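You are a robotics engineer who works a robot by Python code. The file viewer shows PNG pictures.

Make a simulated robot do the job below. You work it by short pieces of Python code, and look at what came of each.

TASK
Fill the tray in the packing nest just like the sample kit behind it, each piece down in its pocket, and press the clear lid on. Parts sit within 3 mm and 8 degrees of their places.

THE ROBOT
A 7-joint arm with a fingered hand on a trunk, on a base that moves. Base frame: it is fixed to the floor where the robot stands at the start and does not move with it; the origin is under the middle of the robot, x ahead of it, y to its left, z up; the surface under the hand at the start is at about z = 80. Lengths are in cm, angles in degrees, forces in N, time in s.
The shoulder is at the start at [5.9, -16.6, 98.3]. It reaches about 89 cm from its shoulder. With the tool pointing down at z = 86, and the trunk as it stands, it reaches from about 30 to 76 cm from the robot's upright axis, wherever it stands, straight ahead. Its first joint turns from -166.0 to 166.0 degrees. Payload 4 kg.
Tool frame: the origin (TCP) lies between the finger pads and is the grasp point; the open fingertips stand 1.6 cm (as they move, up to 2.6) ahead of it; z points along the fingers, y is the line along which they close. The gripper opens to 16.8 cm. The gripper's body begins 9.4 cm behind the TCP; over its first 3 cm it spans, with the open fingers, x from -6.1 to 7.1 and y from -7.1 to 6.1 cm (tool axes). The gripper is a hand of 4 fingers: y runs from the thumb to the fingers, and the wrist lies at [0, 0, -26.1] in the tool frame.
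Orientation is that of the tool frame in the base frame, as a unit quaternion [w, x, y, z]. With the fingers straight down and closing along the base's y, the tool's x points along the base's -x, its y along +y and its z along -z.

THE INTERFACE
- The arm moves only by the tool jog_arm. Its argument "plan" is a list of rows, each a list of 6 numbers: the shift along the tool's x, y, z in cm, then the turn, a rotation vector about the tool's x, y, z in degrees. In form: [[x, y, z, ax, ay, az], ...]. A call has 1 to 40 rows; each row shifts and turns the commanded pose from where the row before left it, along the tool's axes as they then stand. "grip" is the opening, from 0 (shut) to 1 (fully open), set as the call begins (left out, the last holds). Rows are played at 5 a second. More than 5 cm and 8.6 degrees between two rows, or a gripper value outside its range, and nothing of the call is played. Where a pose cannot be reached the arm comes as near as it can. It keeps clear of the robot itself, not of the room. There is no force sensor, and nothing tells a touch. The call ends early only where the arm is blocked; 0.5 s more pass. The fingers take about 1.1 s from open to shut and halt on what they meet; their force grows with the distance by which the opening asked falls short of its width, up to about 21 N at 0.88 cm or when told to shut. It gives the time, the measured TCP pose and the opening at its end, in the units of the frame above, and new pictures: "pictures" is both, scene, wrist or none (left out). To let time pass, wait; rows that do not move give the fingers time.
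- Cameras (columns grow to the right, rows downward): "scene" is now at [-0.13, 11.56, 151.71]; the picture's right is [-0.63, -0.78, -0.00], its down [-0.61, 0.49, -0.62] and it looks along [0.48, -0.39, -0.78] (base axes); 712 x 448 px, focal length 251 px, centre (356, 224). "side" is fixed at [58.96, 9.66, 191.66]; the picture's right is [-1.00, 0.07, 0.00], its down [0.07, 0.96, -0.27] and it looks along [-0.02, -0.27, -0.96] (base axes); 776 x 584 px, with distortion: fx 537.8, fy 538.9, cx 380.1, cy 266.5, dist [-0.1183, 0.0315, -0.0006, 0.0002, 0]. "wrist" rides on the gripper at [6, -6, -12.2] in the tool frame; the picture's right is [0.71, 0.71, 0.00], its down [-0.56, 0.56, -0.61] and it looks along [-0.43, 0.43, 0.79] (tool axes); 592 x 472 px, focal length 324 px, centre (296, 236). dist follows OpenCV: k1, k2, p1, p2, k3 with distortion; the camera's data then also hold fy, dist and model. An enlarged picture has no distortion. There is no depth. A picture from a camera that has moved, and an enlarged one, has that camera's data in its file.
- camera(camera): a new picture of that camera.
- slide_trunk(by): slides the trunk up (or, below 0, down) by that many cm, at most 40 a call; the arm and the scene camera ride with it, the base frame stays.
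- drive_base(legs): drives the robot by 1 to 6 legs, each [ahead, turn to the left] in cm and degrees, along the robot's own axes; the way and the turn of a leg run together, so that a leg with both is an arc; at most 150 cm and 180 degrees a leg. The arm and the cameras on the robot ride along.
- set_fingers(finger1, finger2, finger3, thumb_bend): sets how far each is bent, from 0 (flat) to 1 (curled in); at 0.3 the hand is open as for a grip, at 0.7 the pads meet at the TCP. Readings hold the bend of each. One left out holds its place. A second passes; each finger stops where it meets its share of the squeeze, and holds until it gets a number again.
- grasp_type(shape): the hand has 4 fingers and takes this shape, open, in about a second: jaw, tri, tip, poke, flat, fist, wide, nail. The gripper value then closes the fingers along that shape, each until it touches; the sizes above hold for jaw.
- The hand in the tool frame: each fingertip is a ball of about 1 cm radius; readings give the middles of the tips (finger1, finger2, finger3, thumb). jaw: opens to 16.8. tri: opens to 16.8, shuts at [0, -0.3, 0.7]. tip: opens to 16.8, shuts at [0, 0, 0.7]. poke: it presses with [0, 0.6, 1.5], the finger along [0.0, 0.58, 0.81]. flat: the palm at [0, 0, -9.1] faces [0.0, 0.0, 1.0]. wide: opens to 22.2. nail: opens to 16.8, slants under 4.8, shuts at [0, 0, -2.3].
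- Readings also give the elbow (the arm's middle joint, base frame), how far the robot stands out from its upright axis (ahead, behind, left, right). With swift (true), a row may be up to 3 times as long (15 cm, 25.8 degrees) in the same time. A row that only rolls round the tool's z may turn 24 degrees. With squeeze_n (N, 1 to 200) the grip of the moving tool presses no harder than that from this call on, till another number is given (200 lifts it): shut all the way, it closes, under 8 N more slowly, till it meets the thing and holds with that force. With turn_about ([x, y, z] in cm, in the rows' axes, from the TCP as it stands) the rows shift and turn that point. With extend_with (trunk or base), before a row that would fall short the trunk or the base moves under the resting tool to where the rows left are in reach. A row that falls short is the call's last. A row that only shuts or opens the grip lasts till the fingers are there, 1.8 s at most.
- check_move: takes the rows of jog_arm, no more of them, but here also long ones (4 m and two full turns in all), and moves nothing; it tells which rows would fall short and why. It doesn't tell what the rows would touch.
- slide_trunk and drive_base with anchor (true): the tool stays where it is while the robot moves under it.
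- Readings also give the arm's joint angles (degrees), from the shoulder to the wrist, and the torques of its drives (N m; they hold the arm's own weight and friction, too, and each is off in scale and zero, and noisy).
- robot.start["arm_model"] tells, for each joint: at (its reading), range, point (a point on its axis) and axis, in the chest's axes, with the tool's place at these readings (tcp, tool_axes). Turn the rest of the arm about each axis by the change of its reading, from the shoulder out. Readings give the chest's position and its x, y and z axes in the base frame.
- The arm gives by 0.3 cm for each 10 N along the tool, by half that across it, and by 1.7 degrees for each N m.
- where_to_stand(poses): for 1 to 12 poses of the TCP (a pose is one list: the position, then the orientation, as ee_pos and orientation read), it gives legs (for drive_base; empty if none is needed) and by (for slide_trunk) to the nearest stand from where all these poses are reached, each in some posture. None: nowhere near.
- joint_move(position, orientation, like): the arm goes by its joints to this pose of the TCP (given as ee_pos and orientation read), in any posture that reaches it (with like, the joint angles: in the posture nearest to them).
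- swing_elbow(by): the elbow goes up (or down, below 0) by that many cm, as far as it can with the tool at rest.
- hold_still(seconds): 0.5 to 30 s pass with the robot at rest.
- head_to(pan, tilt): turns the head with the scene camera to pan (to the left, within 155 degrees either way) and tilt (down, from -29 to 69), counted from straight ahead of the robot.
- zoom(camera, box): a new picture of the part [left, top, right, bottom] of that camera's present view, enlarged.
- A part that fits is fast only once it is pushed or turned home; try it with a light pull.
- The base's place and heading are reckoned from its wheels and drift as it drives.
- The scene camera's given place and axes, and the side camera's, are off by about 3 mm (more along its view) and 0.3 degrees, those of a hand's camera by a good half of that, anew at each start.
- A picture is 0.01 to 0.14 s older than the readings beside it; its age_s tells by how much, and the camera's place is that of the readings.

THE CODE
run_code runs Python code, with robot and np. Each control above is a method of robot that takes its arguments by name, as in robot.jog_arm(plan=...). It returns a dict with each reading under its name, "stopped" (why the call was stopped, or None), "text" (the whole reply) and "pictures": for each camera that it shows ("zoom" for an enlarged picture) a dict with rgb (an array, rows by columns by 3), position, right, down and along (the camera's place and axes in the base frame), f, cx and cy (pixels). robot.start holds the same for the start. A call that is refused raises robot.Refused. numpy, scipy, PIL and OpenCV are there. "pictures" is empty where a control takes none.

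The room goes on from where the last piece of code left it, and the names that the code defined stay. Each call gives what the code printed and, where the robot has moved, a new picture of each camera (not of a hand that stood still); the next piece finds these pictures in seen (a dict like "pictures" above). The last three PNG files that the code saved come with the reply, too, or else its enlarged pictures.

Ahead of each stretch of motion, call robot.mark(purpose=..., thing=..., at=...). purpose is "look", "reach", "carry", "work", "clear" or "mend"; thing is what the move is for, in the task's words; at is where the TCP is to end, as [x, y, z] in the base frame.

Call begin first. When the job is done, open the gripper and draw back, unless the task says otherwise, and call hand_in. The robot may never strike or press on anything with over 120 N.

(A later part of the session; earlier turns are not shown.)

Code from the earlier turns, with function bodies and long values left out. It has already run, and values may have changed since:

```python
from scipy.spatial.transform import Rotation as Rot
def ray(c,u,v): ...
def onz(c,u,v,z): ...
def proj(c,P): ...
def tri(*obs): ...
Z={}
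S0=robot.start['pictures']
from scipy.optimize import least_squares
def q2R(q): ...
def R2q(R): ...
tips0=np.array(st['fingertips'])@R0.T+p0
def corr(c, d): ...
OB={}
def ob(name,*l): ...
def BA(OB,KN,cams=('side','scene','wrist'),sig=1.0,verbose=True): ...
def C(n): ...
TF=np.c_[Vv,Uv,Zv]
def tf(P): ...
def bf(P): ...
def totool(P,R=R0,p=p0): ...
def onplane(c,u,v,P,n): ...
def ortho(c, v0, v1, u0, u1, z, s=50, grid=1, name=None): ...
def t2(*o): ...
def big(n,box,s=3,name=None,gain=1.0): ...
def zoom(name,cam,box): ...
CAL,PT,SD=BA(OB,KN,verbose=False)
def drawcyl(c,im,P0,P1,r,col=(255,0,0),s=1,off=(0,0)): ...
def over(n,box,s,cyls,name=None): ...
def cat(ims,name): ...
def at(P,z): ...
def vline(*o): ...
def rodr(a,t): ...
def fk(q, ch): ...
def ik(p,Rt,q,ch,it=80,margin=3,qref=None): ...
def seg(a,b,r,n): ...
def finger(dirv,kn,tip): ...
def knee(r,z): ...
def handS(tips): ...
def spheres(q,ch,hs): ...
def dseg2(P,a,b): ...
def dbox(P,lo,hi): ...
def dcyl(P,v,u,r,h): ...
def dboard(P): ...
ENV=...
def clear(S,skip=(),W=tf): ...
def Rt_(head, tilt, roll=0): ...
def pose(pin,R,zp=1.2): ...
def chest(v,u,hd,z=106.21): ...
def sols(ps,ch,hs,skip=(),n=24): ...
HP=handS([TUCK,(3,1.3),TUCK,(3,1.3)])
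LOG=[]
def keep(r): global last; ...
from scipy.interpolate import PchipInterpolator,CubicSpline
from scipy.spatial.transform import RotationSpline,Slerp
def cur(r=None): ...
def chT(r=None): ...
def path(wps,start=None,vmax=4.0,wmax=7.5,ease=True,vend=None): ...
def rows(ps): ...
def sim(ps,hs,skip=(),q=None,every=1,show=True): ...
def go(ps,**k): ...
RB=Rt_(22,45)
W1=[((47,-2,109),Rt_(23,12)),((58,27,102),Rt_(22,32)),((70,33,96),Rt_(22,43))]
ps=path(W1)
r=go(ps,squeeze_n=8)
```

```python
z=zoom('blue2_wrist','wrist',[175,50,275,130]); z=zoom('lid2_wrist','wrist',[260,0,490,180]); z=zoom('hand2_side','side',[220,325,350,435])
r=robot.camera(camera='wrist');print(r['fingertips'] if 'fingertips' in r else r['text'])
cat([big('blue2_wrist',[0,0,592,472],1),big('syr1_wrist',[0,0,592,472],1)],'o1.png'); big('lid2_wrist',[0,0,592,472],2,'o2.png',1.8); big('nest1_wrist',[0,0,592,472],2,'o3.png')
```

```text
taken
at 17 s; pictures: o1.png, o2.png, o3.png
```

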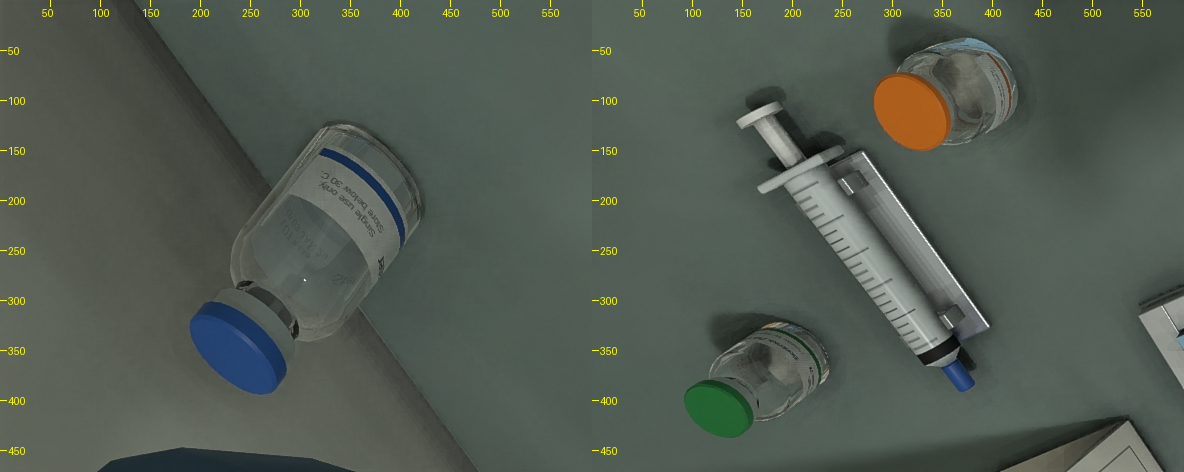

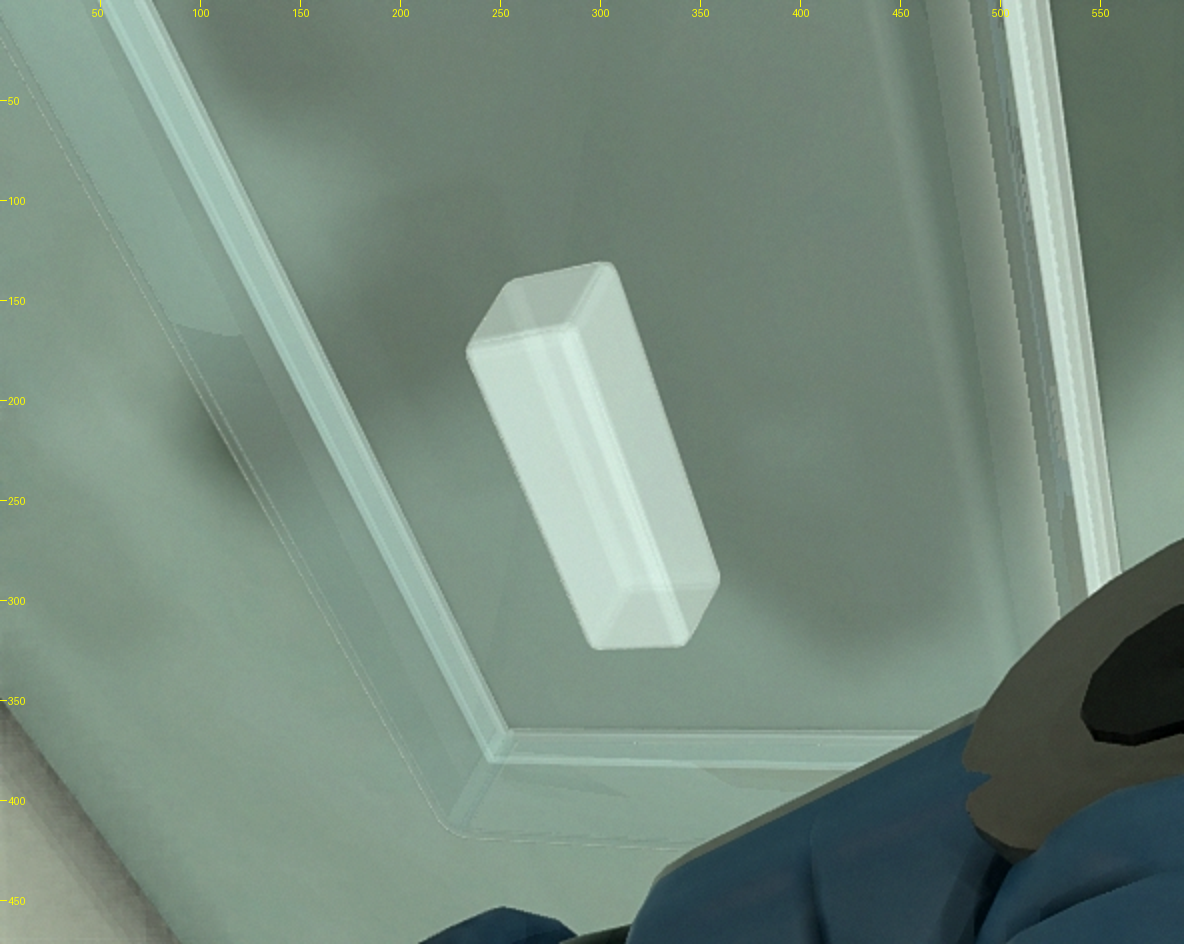

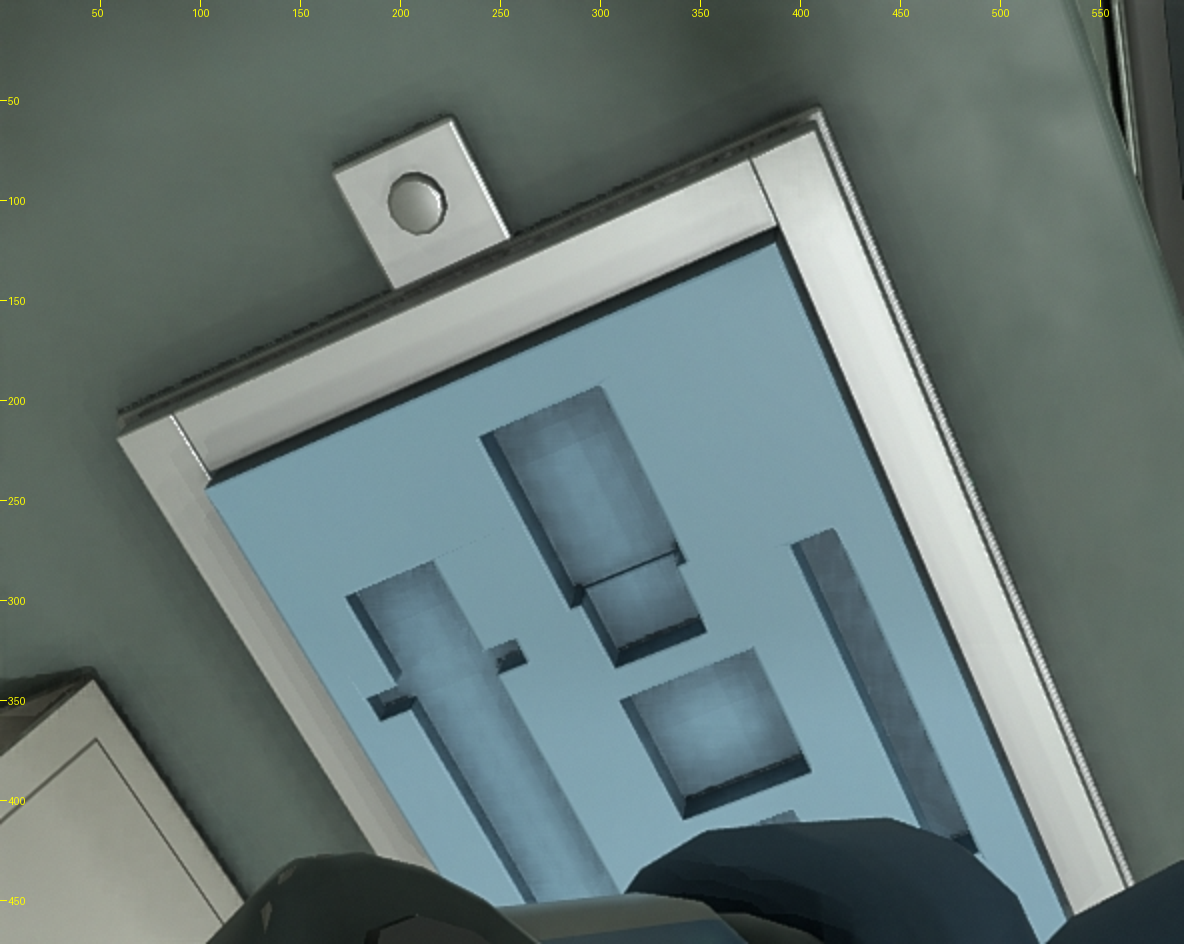

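```python
PH0=set()
def key(c): return (c['cam'],)+tuple(np.round(c['position'],2))+tuple(np.round(c['along'],4))
for n in ['nest_scene','nest_wrist','syr_wrist','ad_wrist','syr_scene','hand_scene']: PH0.add(key(Z[n]))
ob('A',('nest1_scene',473.5,106.5),('nest1_wrist',103,244)); ob('B',('nest1_scene',570.5,298),('nest1_wrist',387,121)); ob('C',('nest1_scene',242,359)); ob('D2',('nest1_scene',173,156.5))
ob('bolt1',('nest1_scene',559,200),('nest1_wrist',207.5,102)); ob('bolt2',('nest1_scene',153,271)); ob('orange',('nest1_scene',79,163))
ob('br2',('nest1_scene',286.5,55.5)); ob('br3',('nest1_scene',115.5,82.5)); ob('bd_br',('nest1_scene',387,57),('nest1_wrist',46,340))
ob('lf1',('nest1_scene',184.5,339)); ob('lf2',('nest1_scene',53.5,391))
ob('green',('right1_scene',240.5,209),('syr1_wrist',126,410)); ob('or1',('right1_scene',404,350),('syr1_wrist',318,112)); ob('or2',('right1_scene',352,159)); ob('or3',('right1_scene',280.5,59))
ob('sy_tip',('right1_scene',215,322),('syr1_wrist',375,387)); ob('st1',('right1_scene',240.5,348),('syr1_wrist',397,326)); ob('st2',('right1_scene',333,332),('syr1_wrist',272,152))
ob('blue',('lid1_scene',351.5,59),('blue2_wrist',235,353))
ob('L1',('lid_side',312,50),('lid_scene',496,193),('lid1_scene',502.5,205))
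ob('L2',('lid_side',578,130),('lid_scene',516,325),('lid1_scene',515,356))
ob('L3',('lid_side',440,552),('lid_scene',193,397),('lid1_scene',197,413))
ob('L4',('lid_side',161,465),('lid_scene',196,256),('lid1_scene',211,253),('lid2_wrist',243,383))
ob('H1',('lid_side',385,234),('lid_scene',374,242),('lid1_scene',384,266),('lid2_wrist',232,174))
ob('H2',('lid_side',344,357),('lid_scene',283,261),('lid1_scene',295,281),('lid2_wrist',297,325))
ob('pb1',('nest_side',397,127),('nest_scene',493,194),('nest_wrist',222,127),('nest1_scene',497,191.5),('nest1_wrist',239.5,218))
ob('pb2',('nest_side',448,143),('nest_scene',505,222),('nest_wrist',259,112),('nest1_scene',517,232.5),('nest1_wrist',300.5,193))
ob('pa1',('nest_side',362,234),('nest_scene',409,212),('nest_wrist',263,206),('nest1_scene',398,209),('nest1_wrist',310,350))
ob('pa3',('nest_side',406,306),('nest_scene',380,254),('nest_wrist',320,227),('nest1_scene',369,267),('nest1_wrist',405.5,386))
from scipy.sparse import lil_matrix
def BA2(extra=None,verbose=False,sig=1.0):
    global CALS,PT
    names=[n for n in OB if len(OB[n])>=2]
    pics={};
    for n in names:
        for c,u,v in OB[n]: pics[id(c)]=c
    keys=sorted({key(c) for c in pics.values() if c['cam']!='side'})
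    ki={k:i for i,k in enumerate(keys)};cams=['side','scene','wrist'];o1=21;o2=o1+6*len(keys)
    X0=np.array([PT[n] if n in PT else tri(*OB[n])[0] for n in names])
    pri=np.r_[[.3,.3,.3,.3,.3,.6]*2,[.17,.17,.17,.17,.17,.35],[.3,.3,.3],np.concatenate([[.08,.08,.08,.06,.06,.06] for k in keys])]
    by={}
    for j,n in enumerate(names):
        for c,u,v in OB[n]: by.setdefault(id(c),[]).append((j,u,v))
    by={k:np.array(v) for k,v in by.items()}
    def mk(x):
        def f(c):
            i=cams.index(c['cam']);d=x[6*i:6*i+6].copy()
            if key(c) in ki: d+=x[o1+6*ki[key(c)]:o1+6*ki[key(c)]+6]
            d[:3]=np.radians(d[:3]);o=corr(c,d)
            if c['cam']=='side' or key(c) in PH0:
                Rz=rodr([0,0,1],np.radians(x[20]))
                o['position']=Rz@o['position']+[x[18],x[19],0]
                for a in('right','down','along'):o[a]=Rz@o[a]
            return o
        return f
    def res(x):
        f=mk(x);X=x[o2:].reshape(-1,3);r=[((proj(f(pics[k]),X[v[:,0].astype(int)])-v[:,1:])/sig).ravel() for k,v in by.items()]
        r.append(x[:o2]/pri)
        if extra: r.append(np.array(extra(dict(zip(names,X)),f)))
        return np.concatenate(r)
    s=least_squares(res,np.r_[np.zeros(o2),X0.ravel()],loss='soft_l1',f_scale=1.5,x_scale='jac',max_nfev=40)
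    x=s.x;CALS=mk(x);PT=dict(zip(names,x[o2:].reshape(-1,3)));sd=np.sqrt(np.diag(np.linalg.inv(s.jac.T@s.jac)))
    print('side',x[:6],'scene',x[6:12],'\nwrist',x[12:18],sd[12:18],'odo',x[18:21]);
    if verbose:
        for k in keys: print(k[:4],x[o1+6*ki[k]:o1+6*ki[k]+6])
    for j,n in enumerate(names):
        e=np.array([proj(CALS(c),PT[n])[0]-[u,v] for c,u,v in OB[n]])
        if verbose or np.abs(e).max()>3: print(n,tf(PT[n]),sd[o2+3*j:o2+3*j+3],np.abs(e).max(1).round(1))
def C(n): return CALS(Z[n] if isinstance(n,str) else n)
def extra(X,f):
    z=[X[n][2] for n in('A','B','C','D2','pb1','pb2','pa1','pa3')];r=list((np.array(z)-np.mean(z))/.02)
    z=[X[n][2] for n in('L1','L2','L3','L4')];r+=list((np.array(z)-np.mean(z))/.04)
    z=[X[n][2] for n in('orange','or1','or2','or3')];r+=list((np.array(z)-np.mean(z))/.04)
    r.append((X['bd_bl'][2]-X['bd_br'][2])/.08)
    return r
import time;t=time.time();BA2(extra,True);print(time.time()-t)
```

```text
side [ 0.24  0.11  0.   -0.11 -0.03  0.04] scene [-0.18 -0.42 -0.04 -0.06 -0.03  0.17] 
wrist [ 0.05  0.04 -0.06  0.08 -0.04 -0.45] [0.13 0.11 0.12 0.15 0.16 0.21] odo [-0.06  0.07 -0.02]
('scene', np.float64(-0.13), np.float64(11.56), np.float64(151.71)) [ 0.    0.01 -0.02  0.01  0.01 -0.01]
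('scene', np.float64(-0.13), np.float64(11.56), np.float64(151.72)) [-0.01 -0.03 -0.01 -0.    0.    0.01]
('scene', np.float64(20.85), np.float64(5.45), np.float64(151.95)) [-0.01 -0.    0.03 -0.01 -0.01  0.  ]
('wrist', np.float64(18.72), np.float64(-46.53), np.float64(122.52)) [-0.01  0.01 -0.02  0.01  0.01 -0.01]
('wrist', np.float64(18.88), np.float64(-46.67), np.float64(122.64)) [ 0.02 -0.   -0.    0.01  0.   -0.  ]
('wrist', np.float64(18.88), np.float64(-46.67), np.float64(122.64)) [-0.   -0.02  0.04 -0.01 -0.    0.01]
('wrist', np.float64(64.73), np.float64(-2.96), np.float64(100.73)) [-0.    0.02 -0.02 -0.   -0.01 -0.  ]
A [ 52.87 -26.14  81.77] [0.21 0.2  0.23] [1.  0.8 1.4 0.6 0.3]
B [ 41.76 -26.12  81.76] [0.21 0.2  0.23] [0.7 2.5 0.9 0.5 0.5]
C [41.76 -9.15 81.77] [0.2  0.19 0.23] [0.7 1.  1.1 1. ]
bolt1 [ 47.37 -28.74  80.55] [0.21 0.2  0.25] [0.1 0.3 0.8 0.3 0.2]
bolt2 [47.35 -6.54 80.59] [0.21 0.19 0.24] [0.3 0.3 0.4 0.4]
orange [51.31 -3.19 85.89] [0.2  0.18 0.23] [0.1 1.  0.7 0.5]
green [ 69.16 -31.35  85.88] [0.21 0.21 0.23] [0.8 0.3 0.4 0.7 0.6]
or1 [ 55.01 -36.8   85.87] [0.21 0.21 0.23] [1.2 0.5 0.9 0.4 0.3]
or2 [ 72.49 -42.16  85.9 ] [0.21 0.24 0.23] [0.6 0.1 0.5]
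or3 [ 84.6  -41.97  85.9 ] [0.22 0.25 0.23] [0.6 0.5 0.4]
blue [90.58 35.83 84.54] [0.26 0.19 0.21] [0.2 0.9 0.5 0.3]
bx1 [49.88 12.4  86.84] [0.2  0.19 0.22] [0. 0.]
bx2 [43.07 10.56 87.09] [0.2  0.19 0.22] [0.1 0.1]
bx3 [40.26 20.58 86.88] [0.2  0.19 0.21] [0.1 0.1]
bx4 [47.11 22.5  86.77] [0.21 0.19 0.21] [0. 0.]
bd_tr [ 72.49 -23.42 106.37] [0.2  0.23 0.23] [0.2 0.2]
bd_tl [ 72.47  18.43 106.58] [0.22 0.19 0.21] [0.7 0.6]
bd_bl [57.61 18.41 80.6 ] [0.24 0.21 0.25] [0.8 0.9]
bd_br [ 57.51 -23.43  80.58] [0.21 0.2  0.24] [1.3 1.4 0.9 1.6 0.1]
br1 [ 61.42 -17.44  87.46] [0.2  0.19 0.22] [0.2 0.3 0.1]
br2 [ 58.04 -17.44  81.46] [0.21 0.2  0.24] [0.8 0.4 0.8 0.4]
br3 [58.06 -7.57 81.49] [0.21 0.19 0.24] [0.5 0.2 0.4 0.4]
lf1 [42.87 -6.42 82.72] [0.2  0.19 0.24] [0.3 1.5 1.4 0.6]
lf2 [41.57  0.42 82.66] [0.2  0.19 0.24] [0.8 1.5 0.5 0.4]
ad [ 84.13 -20.54  82.93] [0.22 0.22 0.25] [0.3 0.1]
sy_tip [ 62.41 -27.6   81.58] [0.21 0.21 0.24] [0.7 1.  0.3 0.4 0.5]
sy_end [ 62.34 -38.97  81.73] [0.22 0.22 0.26] [0.9 1.5 0.8]
st1 [ 60.56 -29.17  80.32] [0.21 0.21 0.25] [1.7 0.2 0.9 0.4 1.2]
st2 [ 60.58 -36.51  80.36] [0.21 0.21 0.25] [0.5 0.2 0.3 1.3 0.6]
cap3 [ 45.33 -24.02 115.54] [0.18 0.2  0.21] [0.2 0.3]
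D2 [52.94 -9.15 81.77] [0.21 0.19 0.23] [1.  1.2 0.7]
L1 [79.73 27.17 80.8 ] [0.24 0.2  0.22] [1.  1.2 1. ]
L2 [68.01 26.58 80.83] [0.22 0.2  0.22] [3.2 1.  1. ]
L3 [67.25 44.08 80.87] [0.25 0.21 0.22] [1.6 0.8 1.8]
L4 [79.06 44.64 80.83] [0.26 0.2  0.21] [0.7 1.1 0.5 0.4]
H1 [73.22 33.21 84.34] [0.24 0.19 0.21] [0.3 0.4 0.5 0.4]
H2 [72.97 38.13 84.37] [0.24 0.19 0.2 ] [0.1 0.3 0.1 0.2]
pb1 [ 47.9  -25.12  81.77] [0.21 0.2  0.23] [0.4 2.8 0.6 0.1 0.3]
pb2 [ 45.53 -25.08  81.77] [0.21 0.2  0.23] [0.1 0.4 0.4 0.4 0.1]
pa1 [ 47.9  -19.65  81.77] [0.21 0.19 0.23] [0.6 2.  1.2 0.3 0.1]
pa3 [ 45.16 -16.92  81.78] [0.21 0.19 0.23] [0.9 1.2 1.  0.6 0.3]
14.018260955810547
at 17 s; pictures: none, as the robot has not moved
```

```python
def clear(S,skip=(),W=tf):
    P=W(S[:,:3])+[.22,.1,0];o=[]
    for n,f in ENV.items():
        if n in skip:continue
        o.append((round(float((f(P)-S[:,3]).min()),2),n))
    return sorted(o)
def pose(pin,R,zp=0.7): return np.array(pin,float)-R[:,2]*zp,R
TUCK=(2.12,-2.71);HP=handS([TUCK,(3.5,.7),TUCK,(3.5,.7)])
def dv(h): return np.array([np.cos(np.radians(h)),np.sin(np.radians(h)),0])
b=tf(PT['blue']);RB=Rt_(22,42);pinB=np.array([b[0],b[1],82.5])-.25*dv(22)
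ps=path([pose((82,35,92),Rt_(22,42)),pose(pinB+[0,0,4.2],RB)],vmax=3.5);q=sim(ps,HP,every=2)
sim(path([pose(pinB,RB)],start=ps[-1],vmax=2),HP,skip=('blue',),q=q)
r=go(ps); print(r['fingertips'])
z=zoom('blue3_wrist','wrist',[170,40,400,225])
b=PT['blue'];cy=[(at(b,80),at(b,82.8),1.07),(at(b,b[2]-.85),b,.87)]
over('blue3_wrist',[0,0,592,472],2,cy,'o1.png')
```

```text
0 [70.17 32.95 96.  ] True [  5. -83.  28.  97.  30.  18. -65.] (11.39, 'board') [(6.0, 'board'), (8.48, 'sample')]
2 [74.92 33.85 94.94] True [  3. -74.  34.  89.  26.  19. -70.] (9.05, 'board') [(4.61, 'board'), (8.85, 'lidh')]
4 [81.28 34.79 92.64] True [ -2. -63.  44.  76.  21.  21. -75.] (7.12, 'board') [(5.36, 'board'), (5.66, 'lidh')]
6 [87.2  35.39 89.29] True [ -7. -50.  55.  63.  17.  22. -78.] (4.13, 'board') [(3.45, 'lid'), (3.85, 'blue')]
8 [89.91 35.56 87.22] True [-11. -44.  61.  56.  15.  22. -80.] (3.45, 'board') [(1.6, 'wallF'), (1.96, 'blue')]
0 [89.91 35.56 87.22] True [-11. -44.  61.  56.  14.  22. -80.] (3.46, 'board') [(1.58, 'wallF'), (2.02, 'lid')]
1 [89.91 35.56 86.45] True [-11. -44.  62.  56.  14.  21. -80.] (3.24, 'board') [(1.44, 'lid'), (1.59, 'wallF')]
2 [89.91 35.56 84.73] True [-11. -44.  64.  56.  14.  20. -80.] (2.79, 'board') [(0.74, 'lid'), (1.58, 'wallF')]
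3 [89.91 35.56 83.53] True [-11. -43.  65.  56.  14.  18. -79.] (2.51, 'board') [(0.53, 'lid'), (0.89, 'table')]
4 [89.91 35.56 83.02] True [-11. -43.  66.  56.  14.  18. -79.] (2.39, 'board') [(0.38, 'lid'), (0.38, 'table')]
t 19.4 stopped: None pos [96.81, -2.43, 87.2] q [-12.0, -42.4, 60.4, 56.9, 14.1, 21.6, -80.1] gap 3.92
at [90.09 35.51 87.2 ] err [ 0.18 -0.05 -0.02] [ 0.32 -0.08 -0.05]
[[2.13, 0.0, -2.71], [0.03, 3.69, 0.72], [-2.1, 0.01, -2.71], [0.06, -3.74, 0.72]]
at 19 s; pictures: scene, wrist, side, o1.png
```

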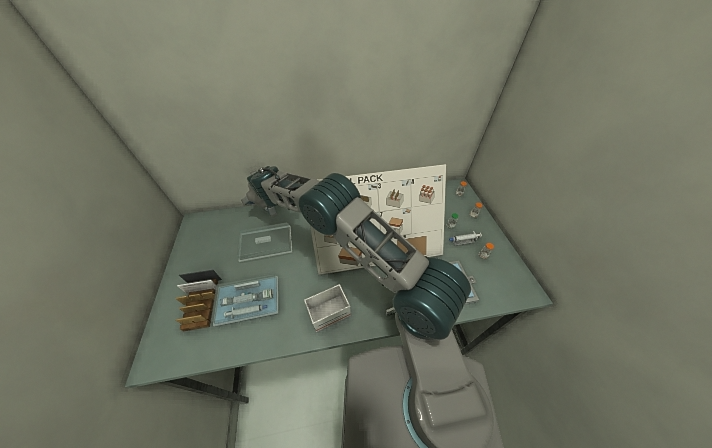

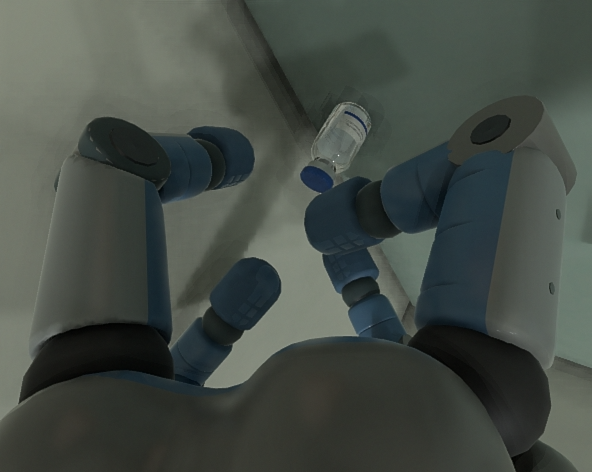

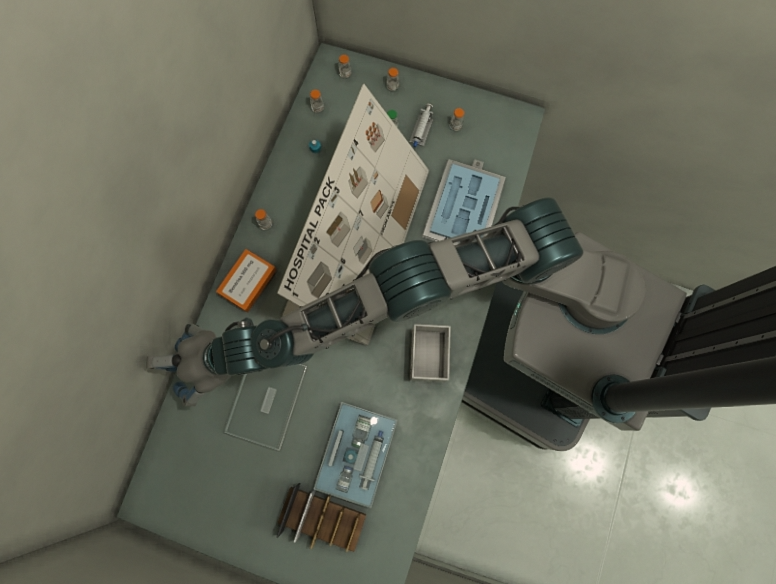

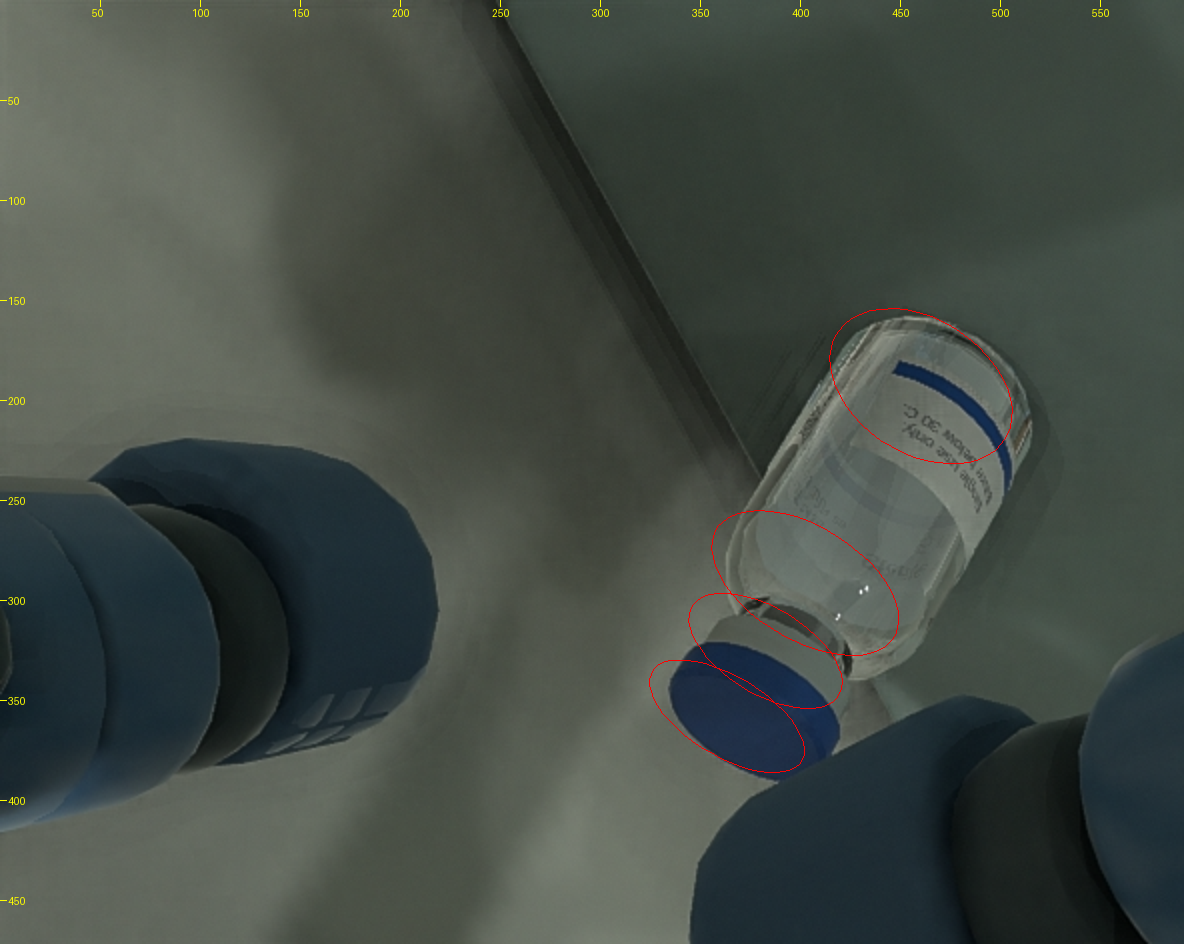

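```python
w0=S0['wrist']
a=big(w0,[30,0,150,180],4,gain=1.5);b_=big(w0,[435,0,555,180],4,gain=1.5)
cat([a,b_],'o1.png')
cat([big(w0,[145,275,220,385],6,gain=2),big(w0,[365,275,440,385],6,gain=2)],'o2.png')
print(proj(w0,tips0), proj(C(w0),tips0))
```

```text
[[485.54  50.65]
 [405.59 302.9 ]
 [184.94 304.22]
 [106.13  52.49]] [[473.72  59.15]
 [400.39 302.39]
 [184.59 303.64]
 [108.75  60.88]]
at 19 s; pictures: o1.png, o2.png
```

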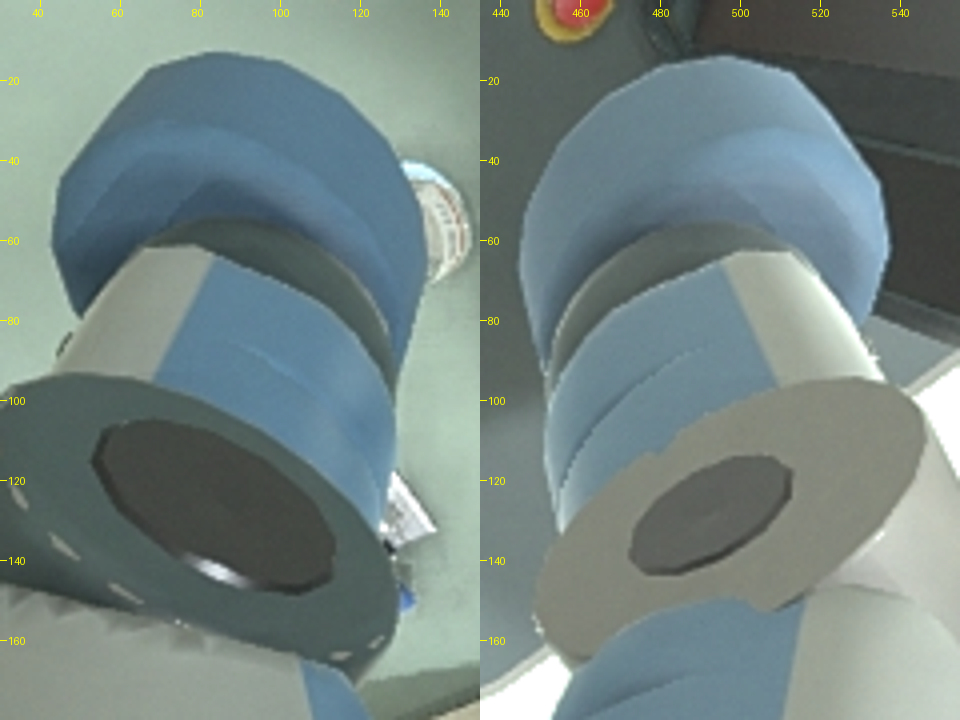

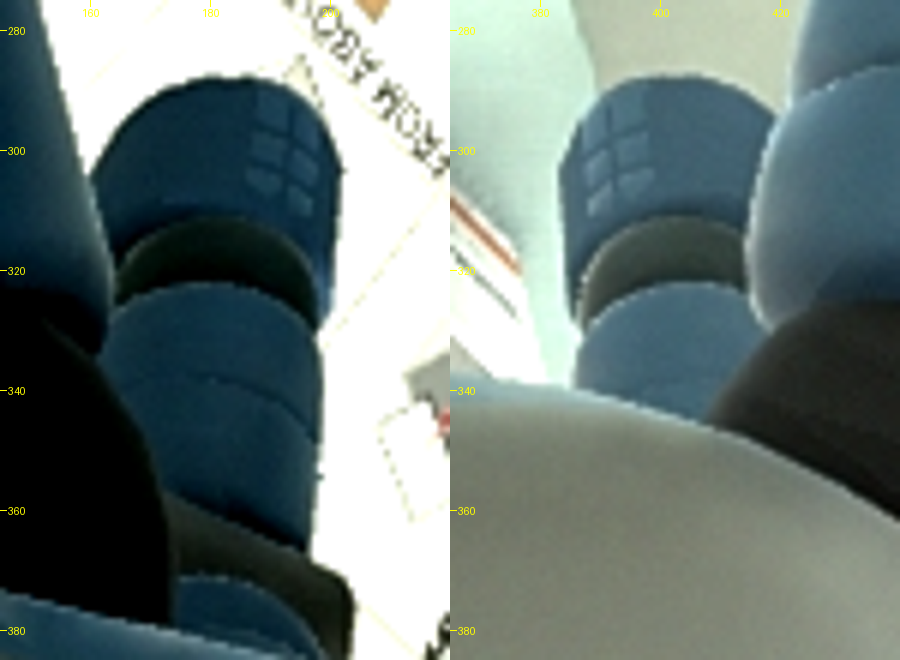

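```python
ob('blue',('blue3_wrist',374,361))
w0['cam']='wrist'
def symres(f):
    c=f(w0);r=[]
    # mirror pairs: rays must meet their mirror images at the known depth
    for (a,b_,dep) in [((43.3,60),(537.6,60),10.6),((136.8,62),(444.7,62),11.2),((83,63.8),(495.5,65.5),9.3),((202,303),(383,303),19.4),((193,297),(391.5,297),19.2),((69,96),(510,96.5),8.3)]:
        P=[]
        for u,v in (a,b_):
            p,d=ray(c,u,v);P.append(totool(p+d*dep/(d@c['along'])))
        m=(P[0]+P[1])/2;r.append((m[0]+m[1])/np.sqrt(2)/0.035)
    return r
_e1=extra
def extra(X,f): return _e1(X,f)+symres(f)
BA2(extra);print(tf(PT['blue']),tf(PT['A']))
b=PT['blue'];cy=[(at(b,80),at(b,82.8),1.07),(at(b,b[2]-.85),b,.87)]
cat([over('blue3_wrist',[300,130,540,410],3,cy),over('blue2_wrist',[170,110,440,410],2,cy)],'o1.png')
```

```text
side [ 0.24  0.16 -0.06 -0.13  0.02  0.1 ] scene [-0.22 -0.43 -0.08 -0.06 -0.03  0.15] 
wrist [ 0.05  0.12 -0.06  0.09 -0.01 -0.45] [0.11 0.11 0.11 0.07 0.15 0.21] odo [-0.06  0.08 -0.  ]
L2 [67.87 26.62 80.84] [0.2  0.17 0.19] [3.2 0.9 1. ]
[90.39 35.89 84.54] [ 52.79 -26.07  81.8 ]
at 19 s; pictures: o1.png
```

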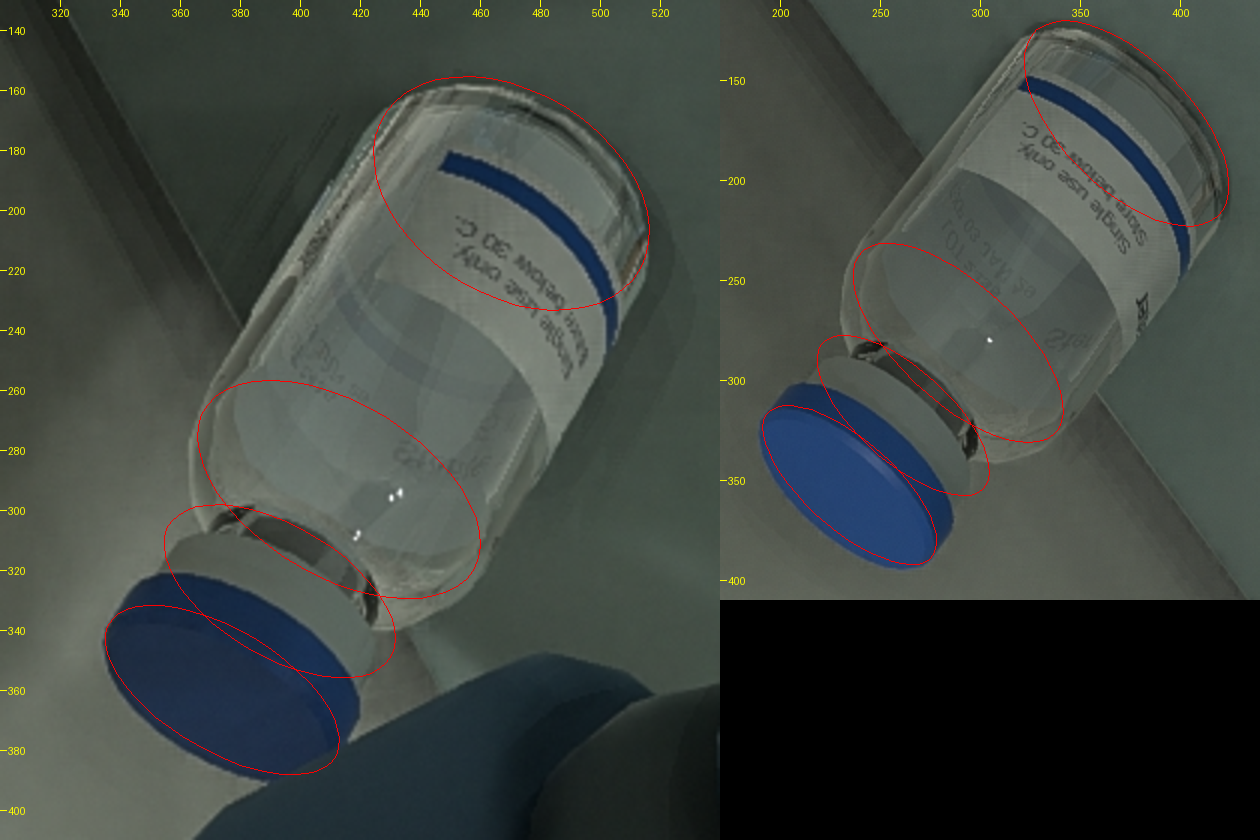

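```python
b=tf(PT['blue']);pinB=np.array([b[0],b[1],82.6])-.2*dv(22)
ps=path([pose(pinB,RB)],vmax=1.6);sim(ps[-1:],HP,skip=('blue',))
r=go(ps); print(r['fingertips'])
z=zoom('blue4_wrist','wrist',[170,100,400,285])
b=PT['blue'];cy=[(at(b,80.03),at(b,83.0),1.12),(at(b,b[2]-.8),b,.9)]
over('blue4_wrist',[0,0,592,472],2,cy,'o1.png')
```

```text
0 [89.77 35.64 83.12] True [-12. -42.  65.  57.  14.  17. -79.] (2.56, 'board') [(0.28, 'lid'), (0.48, 'table')]
t 20.8 stopped: None pos [96.48, -1.85, 83.18] q [-12.8, -42.1, 64.8, 57.1, 14.4, 17.4, -79.0] gap 3.92
at [89.56 35.92 83.18] err [-0.21  0.28  0.06] [-0.16 -0.16 -0.11]
[[2.13, 0.0, -2.71], [0.03, 3.69, 0.72], [-2.1, 0.01, -2.71], [0.06, -3.74, 0.72]]
at 21 s; pictures: scene, wrist, side, o1.png
```

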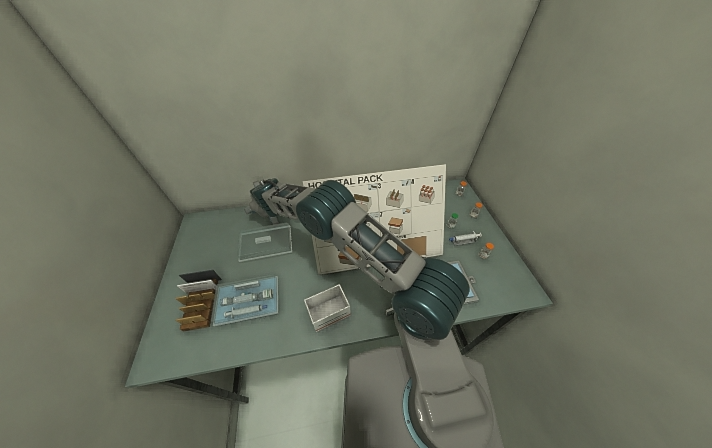

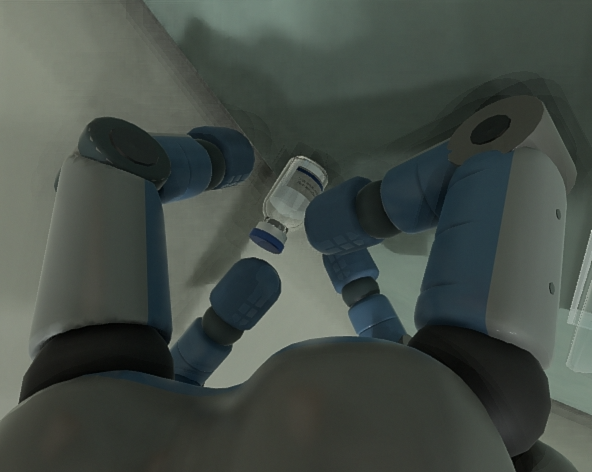

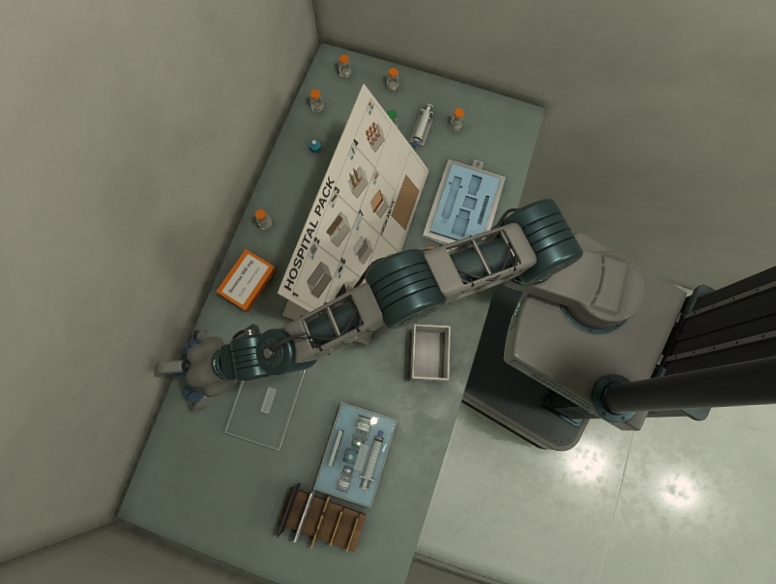

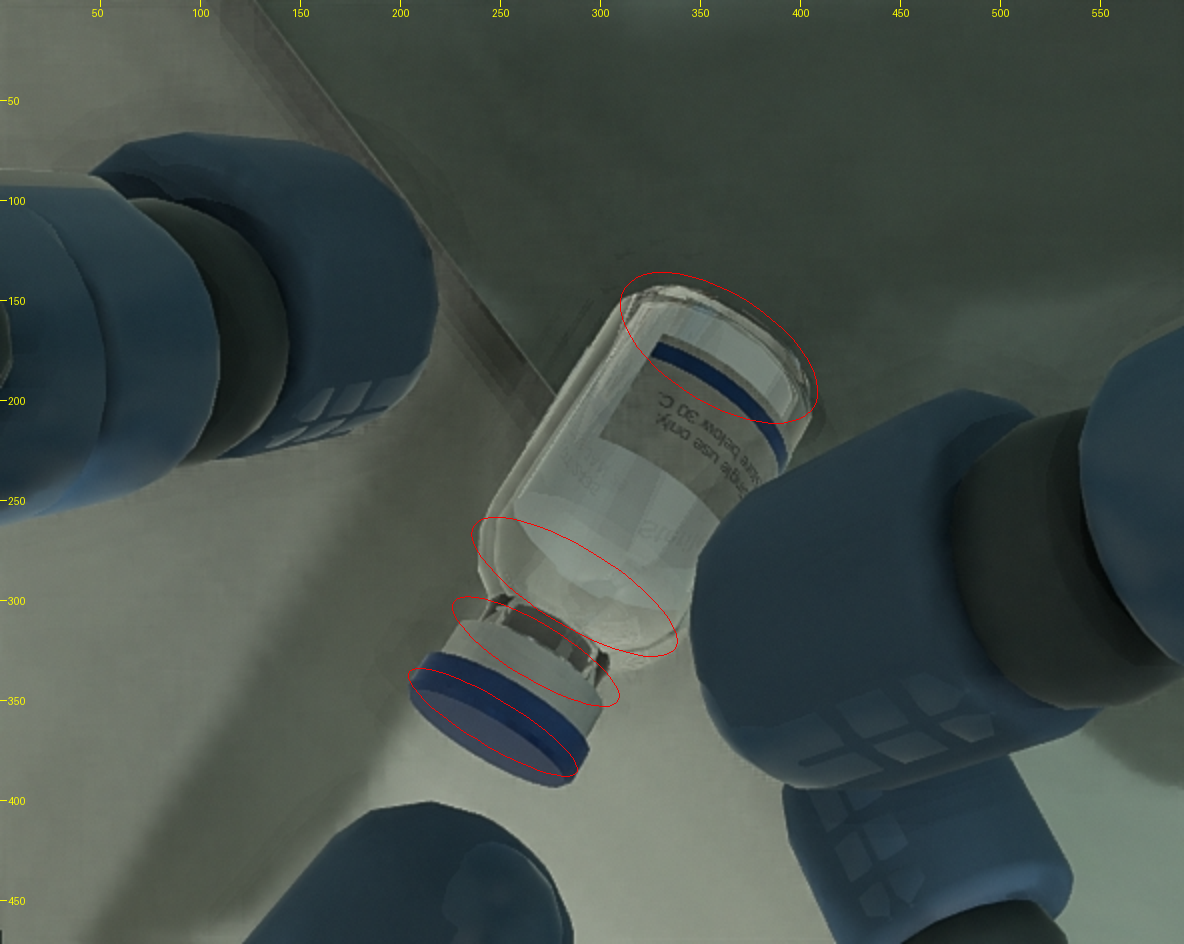

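```python
ob('blue',('blue4_wrist',246,366))
p,R=cur();print('vial axis in tool',R.T@(np.r_[tf(PT['blue'])[:2],82.6]-p))
r=keep(robot.jog_arm(plan=[[0,-0.3,0,0,0,0]]))
p,R=cur();print('vial axis in tool',R.T@(np.r_[tf(PT['blue'])[:2],82.6]-p))
r=keep(robot.set_fingers(finger2=0.7,thumb_bend=0.7));print(r['text'])
z=zoom('blue5_wrist','wrist',[170,100,400,285])
b=PT['blue'];cy=[(at(b,80.1),at(b,83.1),1.12),(at(b,b[2]-.7),at(b,b[2]+.08),.9)]
over('blue5_wrist',[0,0,592,472],2,cy,'o1.png')
```

```text
vial axis in tool [-0.17 -0.34  0.94]
t 21.2 stopped: None pos [96.49, -2.29, 83.14] q [-12.5, -42.1, 64.7, 57.3, 14.2, 17.3, -79.1] gap 3.92
vial axis in tool [-0.19  0.1   0.9 ]
t 22.5 stopped: None pos [96.52, -2.45, 83.15] q [-12.3, -42.2, 64.6, 57.5, 14.1, 17.2, -79.1] gap 3.56
clock: 22.5
ee_pos: [96.52, -2.45, 83.15]
orientation: [0.359, 0.008, 0.933, -0.005]
finger_gap: 3.56
shape: fingers
bend: [0.73, 0.59, 0.73, 0.65]
fingertips: [[2.13, 0.0, -2.71], [0.05, 3.2, 0.92], [-2.1, 0.01, -2.71], [0.0, -2.72, 0.96]]
joint angles: [-12.3, -42.2, 64.6, 57.5, 14.1, 17.2, -79.1]
joint torques: [-0.02, -0.83, -17.14, -8.12, 0.35, -1.02, 0.02]
elbow: [53.97, -8.8, 114.61]
trunk travel left (down, up): [-54.7, 4.3]
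robot x, y, heading: [9.61, -7.13, -35.5]
stands out: [71.5, 26.1, 59.4, 26.7]
chest position: [9.91, -7.0, 106.57]
chest axes: [[0.8149, -0.5795, -0.0001], [0.5795, 0.8149, -0.0002], [0.0002, 0.0001, 1.0]]
head pan, tilt: [2.0, 50.0]
at 22 s; pictures: scene, wrist, side, o1.png
```

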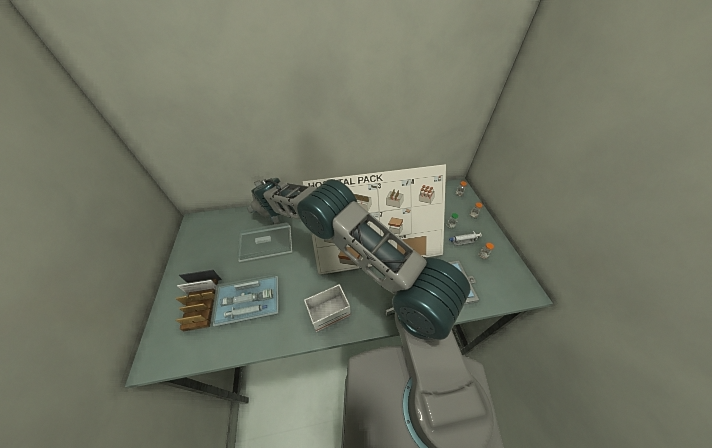

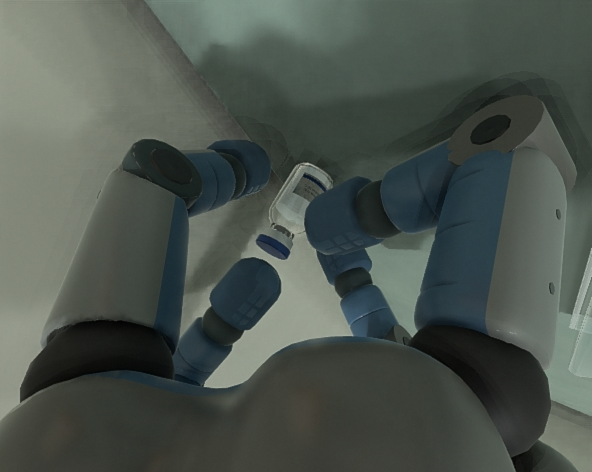

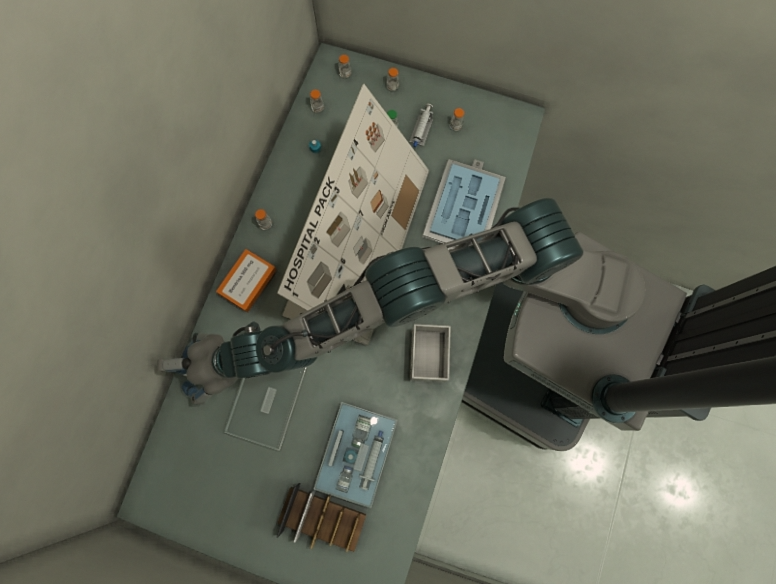

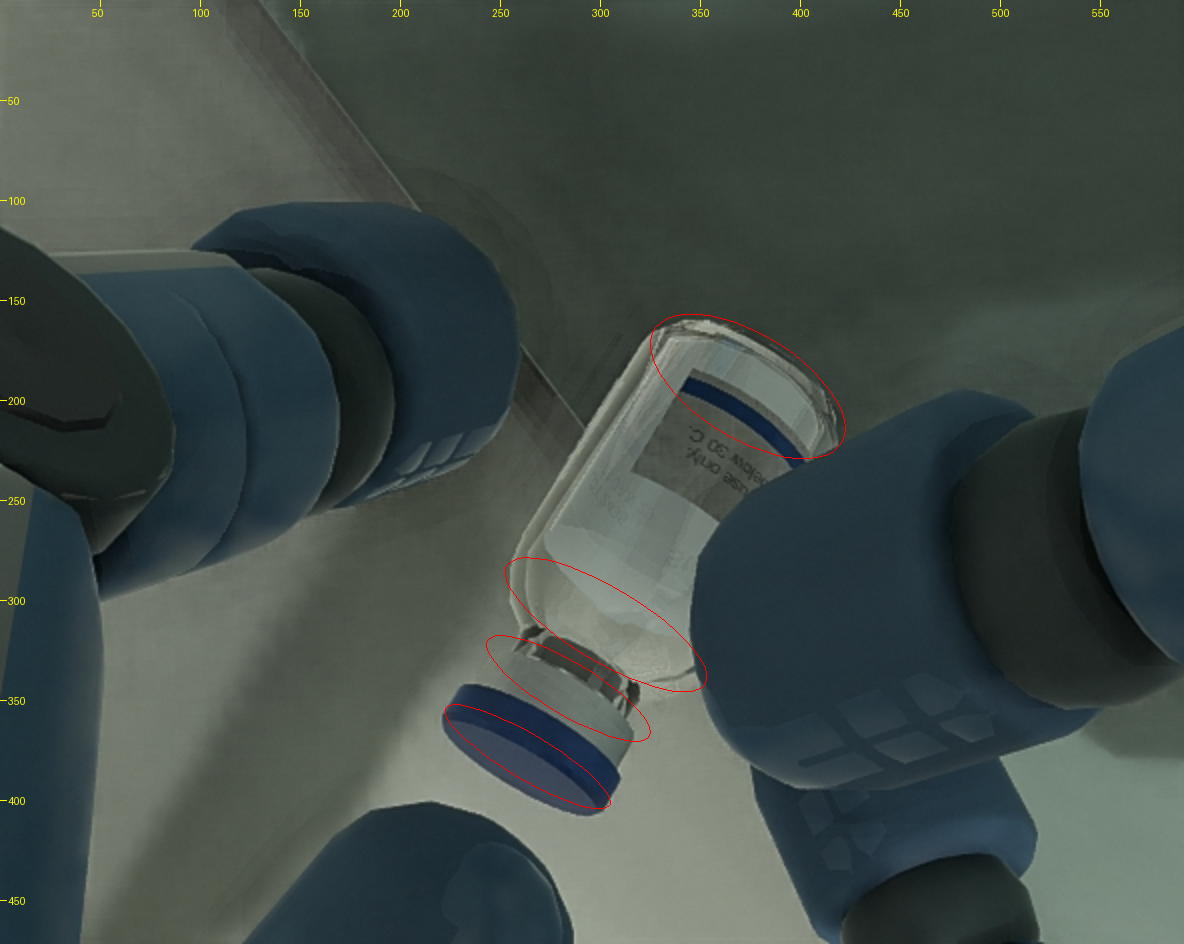

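```python
r=keep(robot.hold_still(seconds=1.0));print(r['fingertips'],r['bend'])
z=zoom('blue5_wrist','wrist',[170,100,400,285])
over('blue5_wrist',[0,0,592,472],2,cy,'o1.png')
```

```text
t 23.5 stopped: None pos [96.52, -2.45, 83.15] q [-12.3, -42.3, 64.6, 57.5, 14.1, 17.2, -79.1] gap 2.65
[[2.13, 0.0, -2.71], [-0.02, 2.7, 0.87], [-2.1, 0.01, -2.71], [-0.01, -1.13, 0.76]] [0.73, 0.61, 0.73, 0.7]
at 23 s; pictures: scene, wrist, side, o1.png
```

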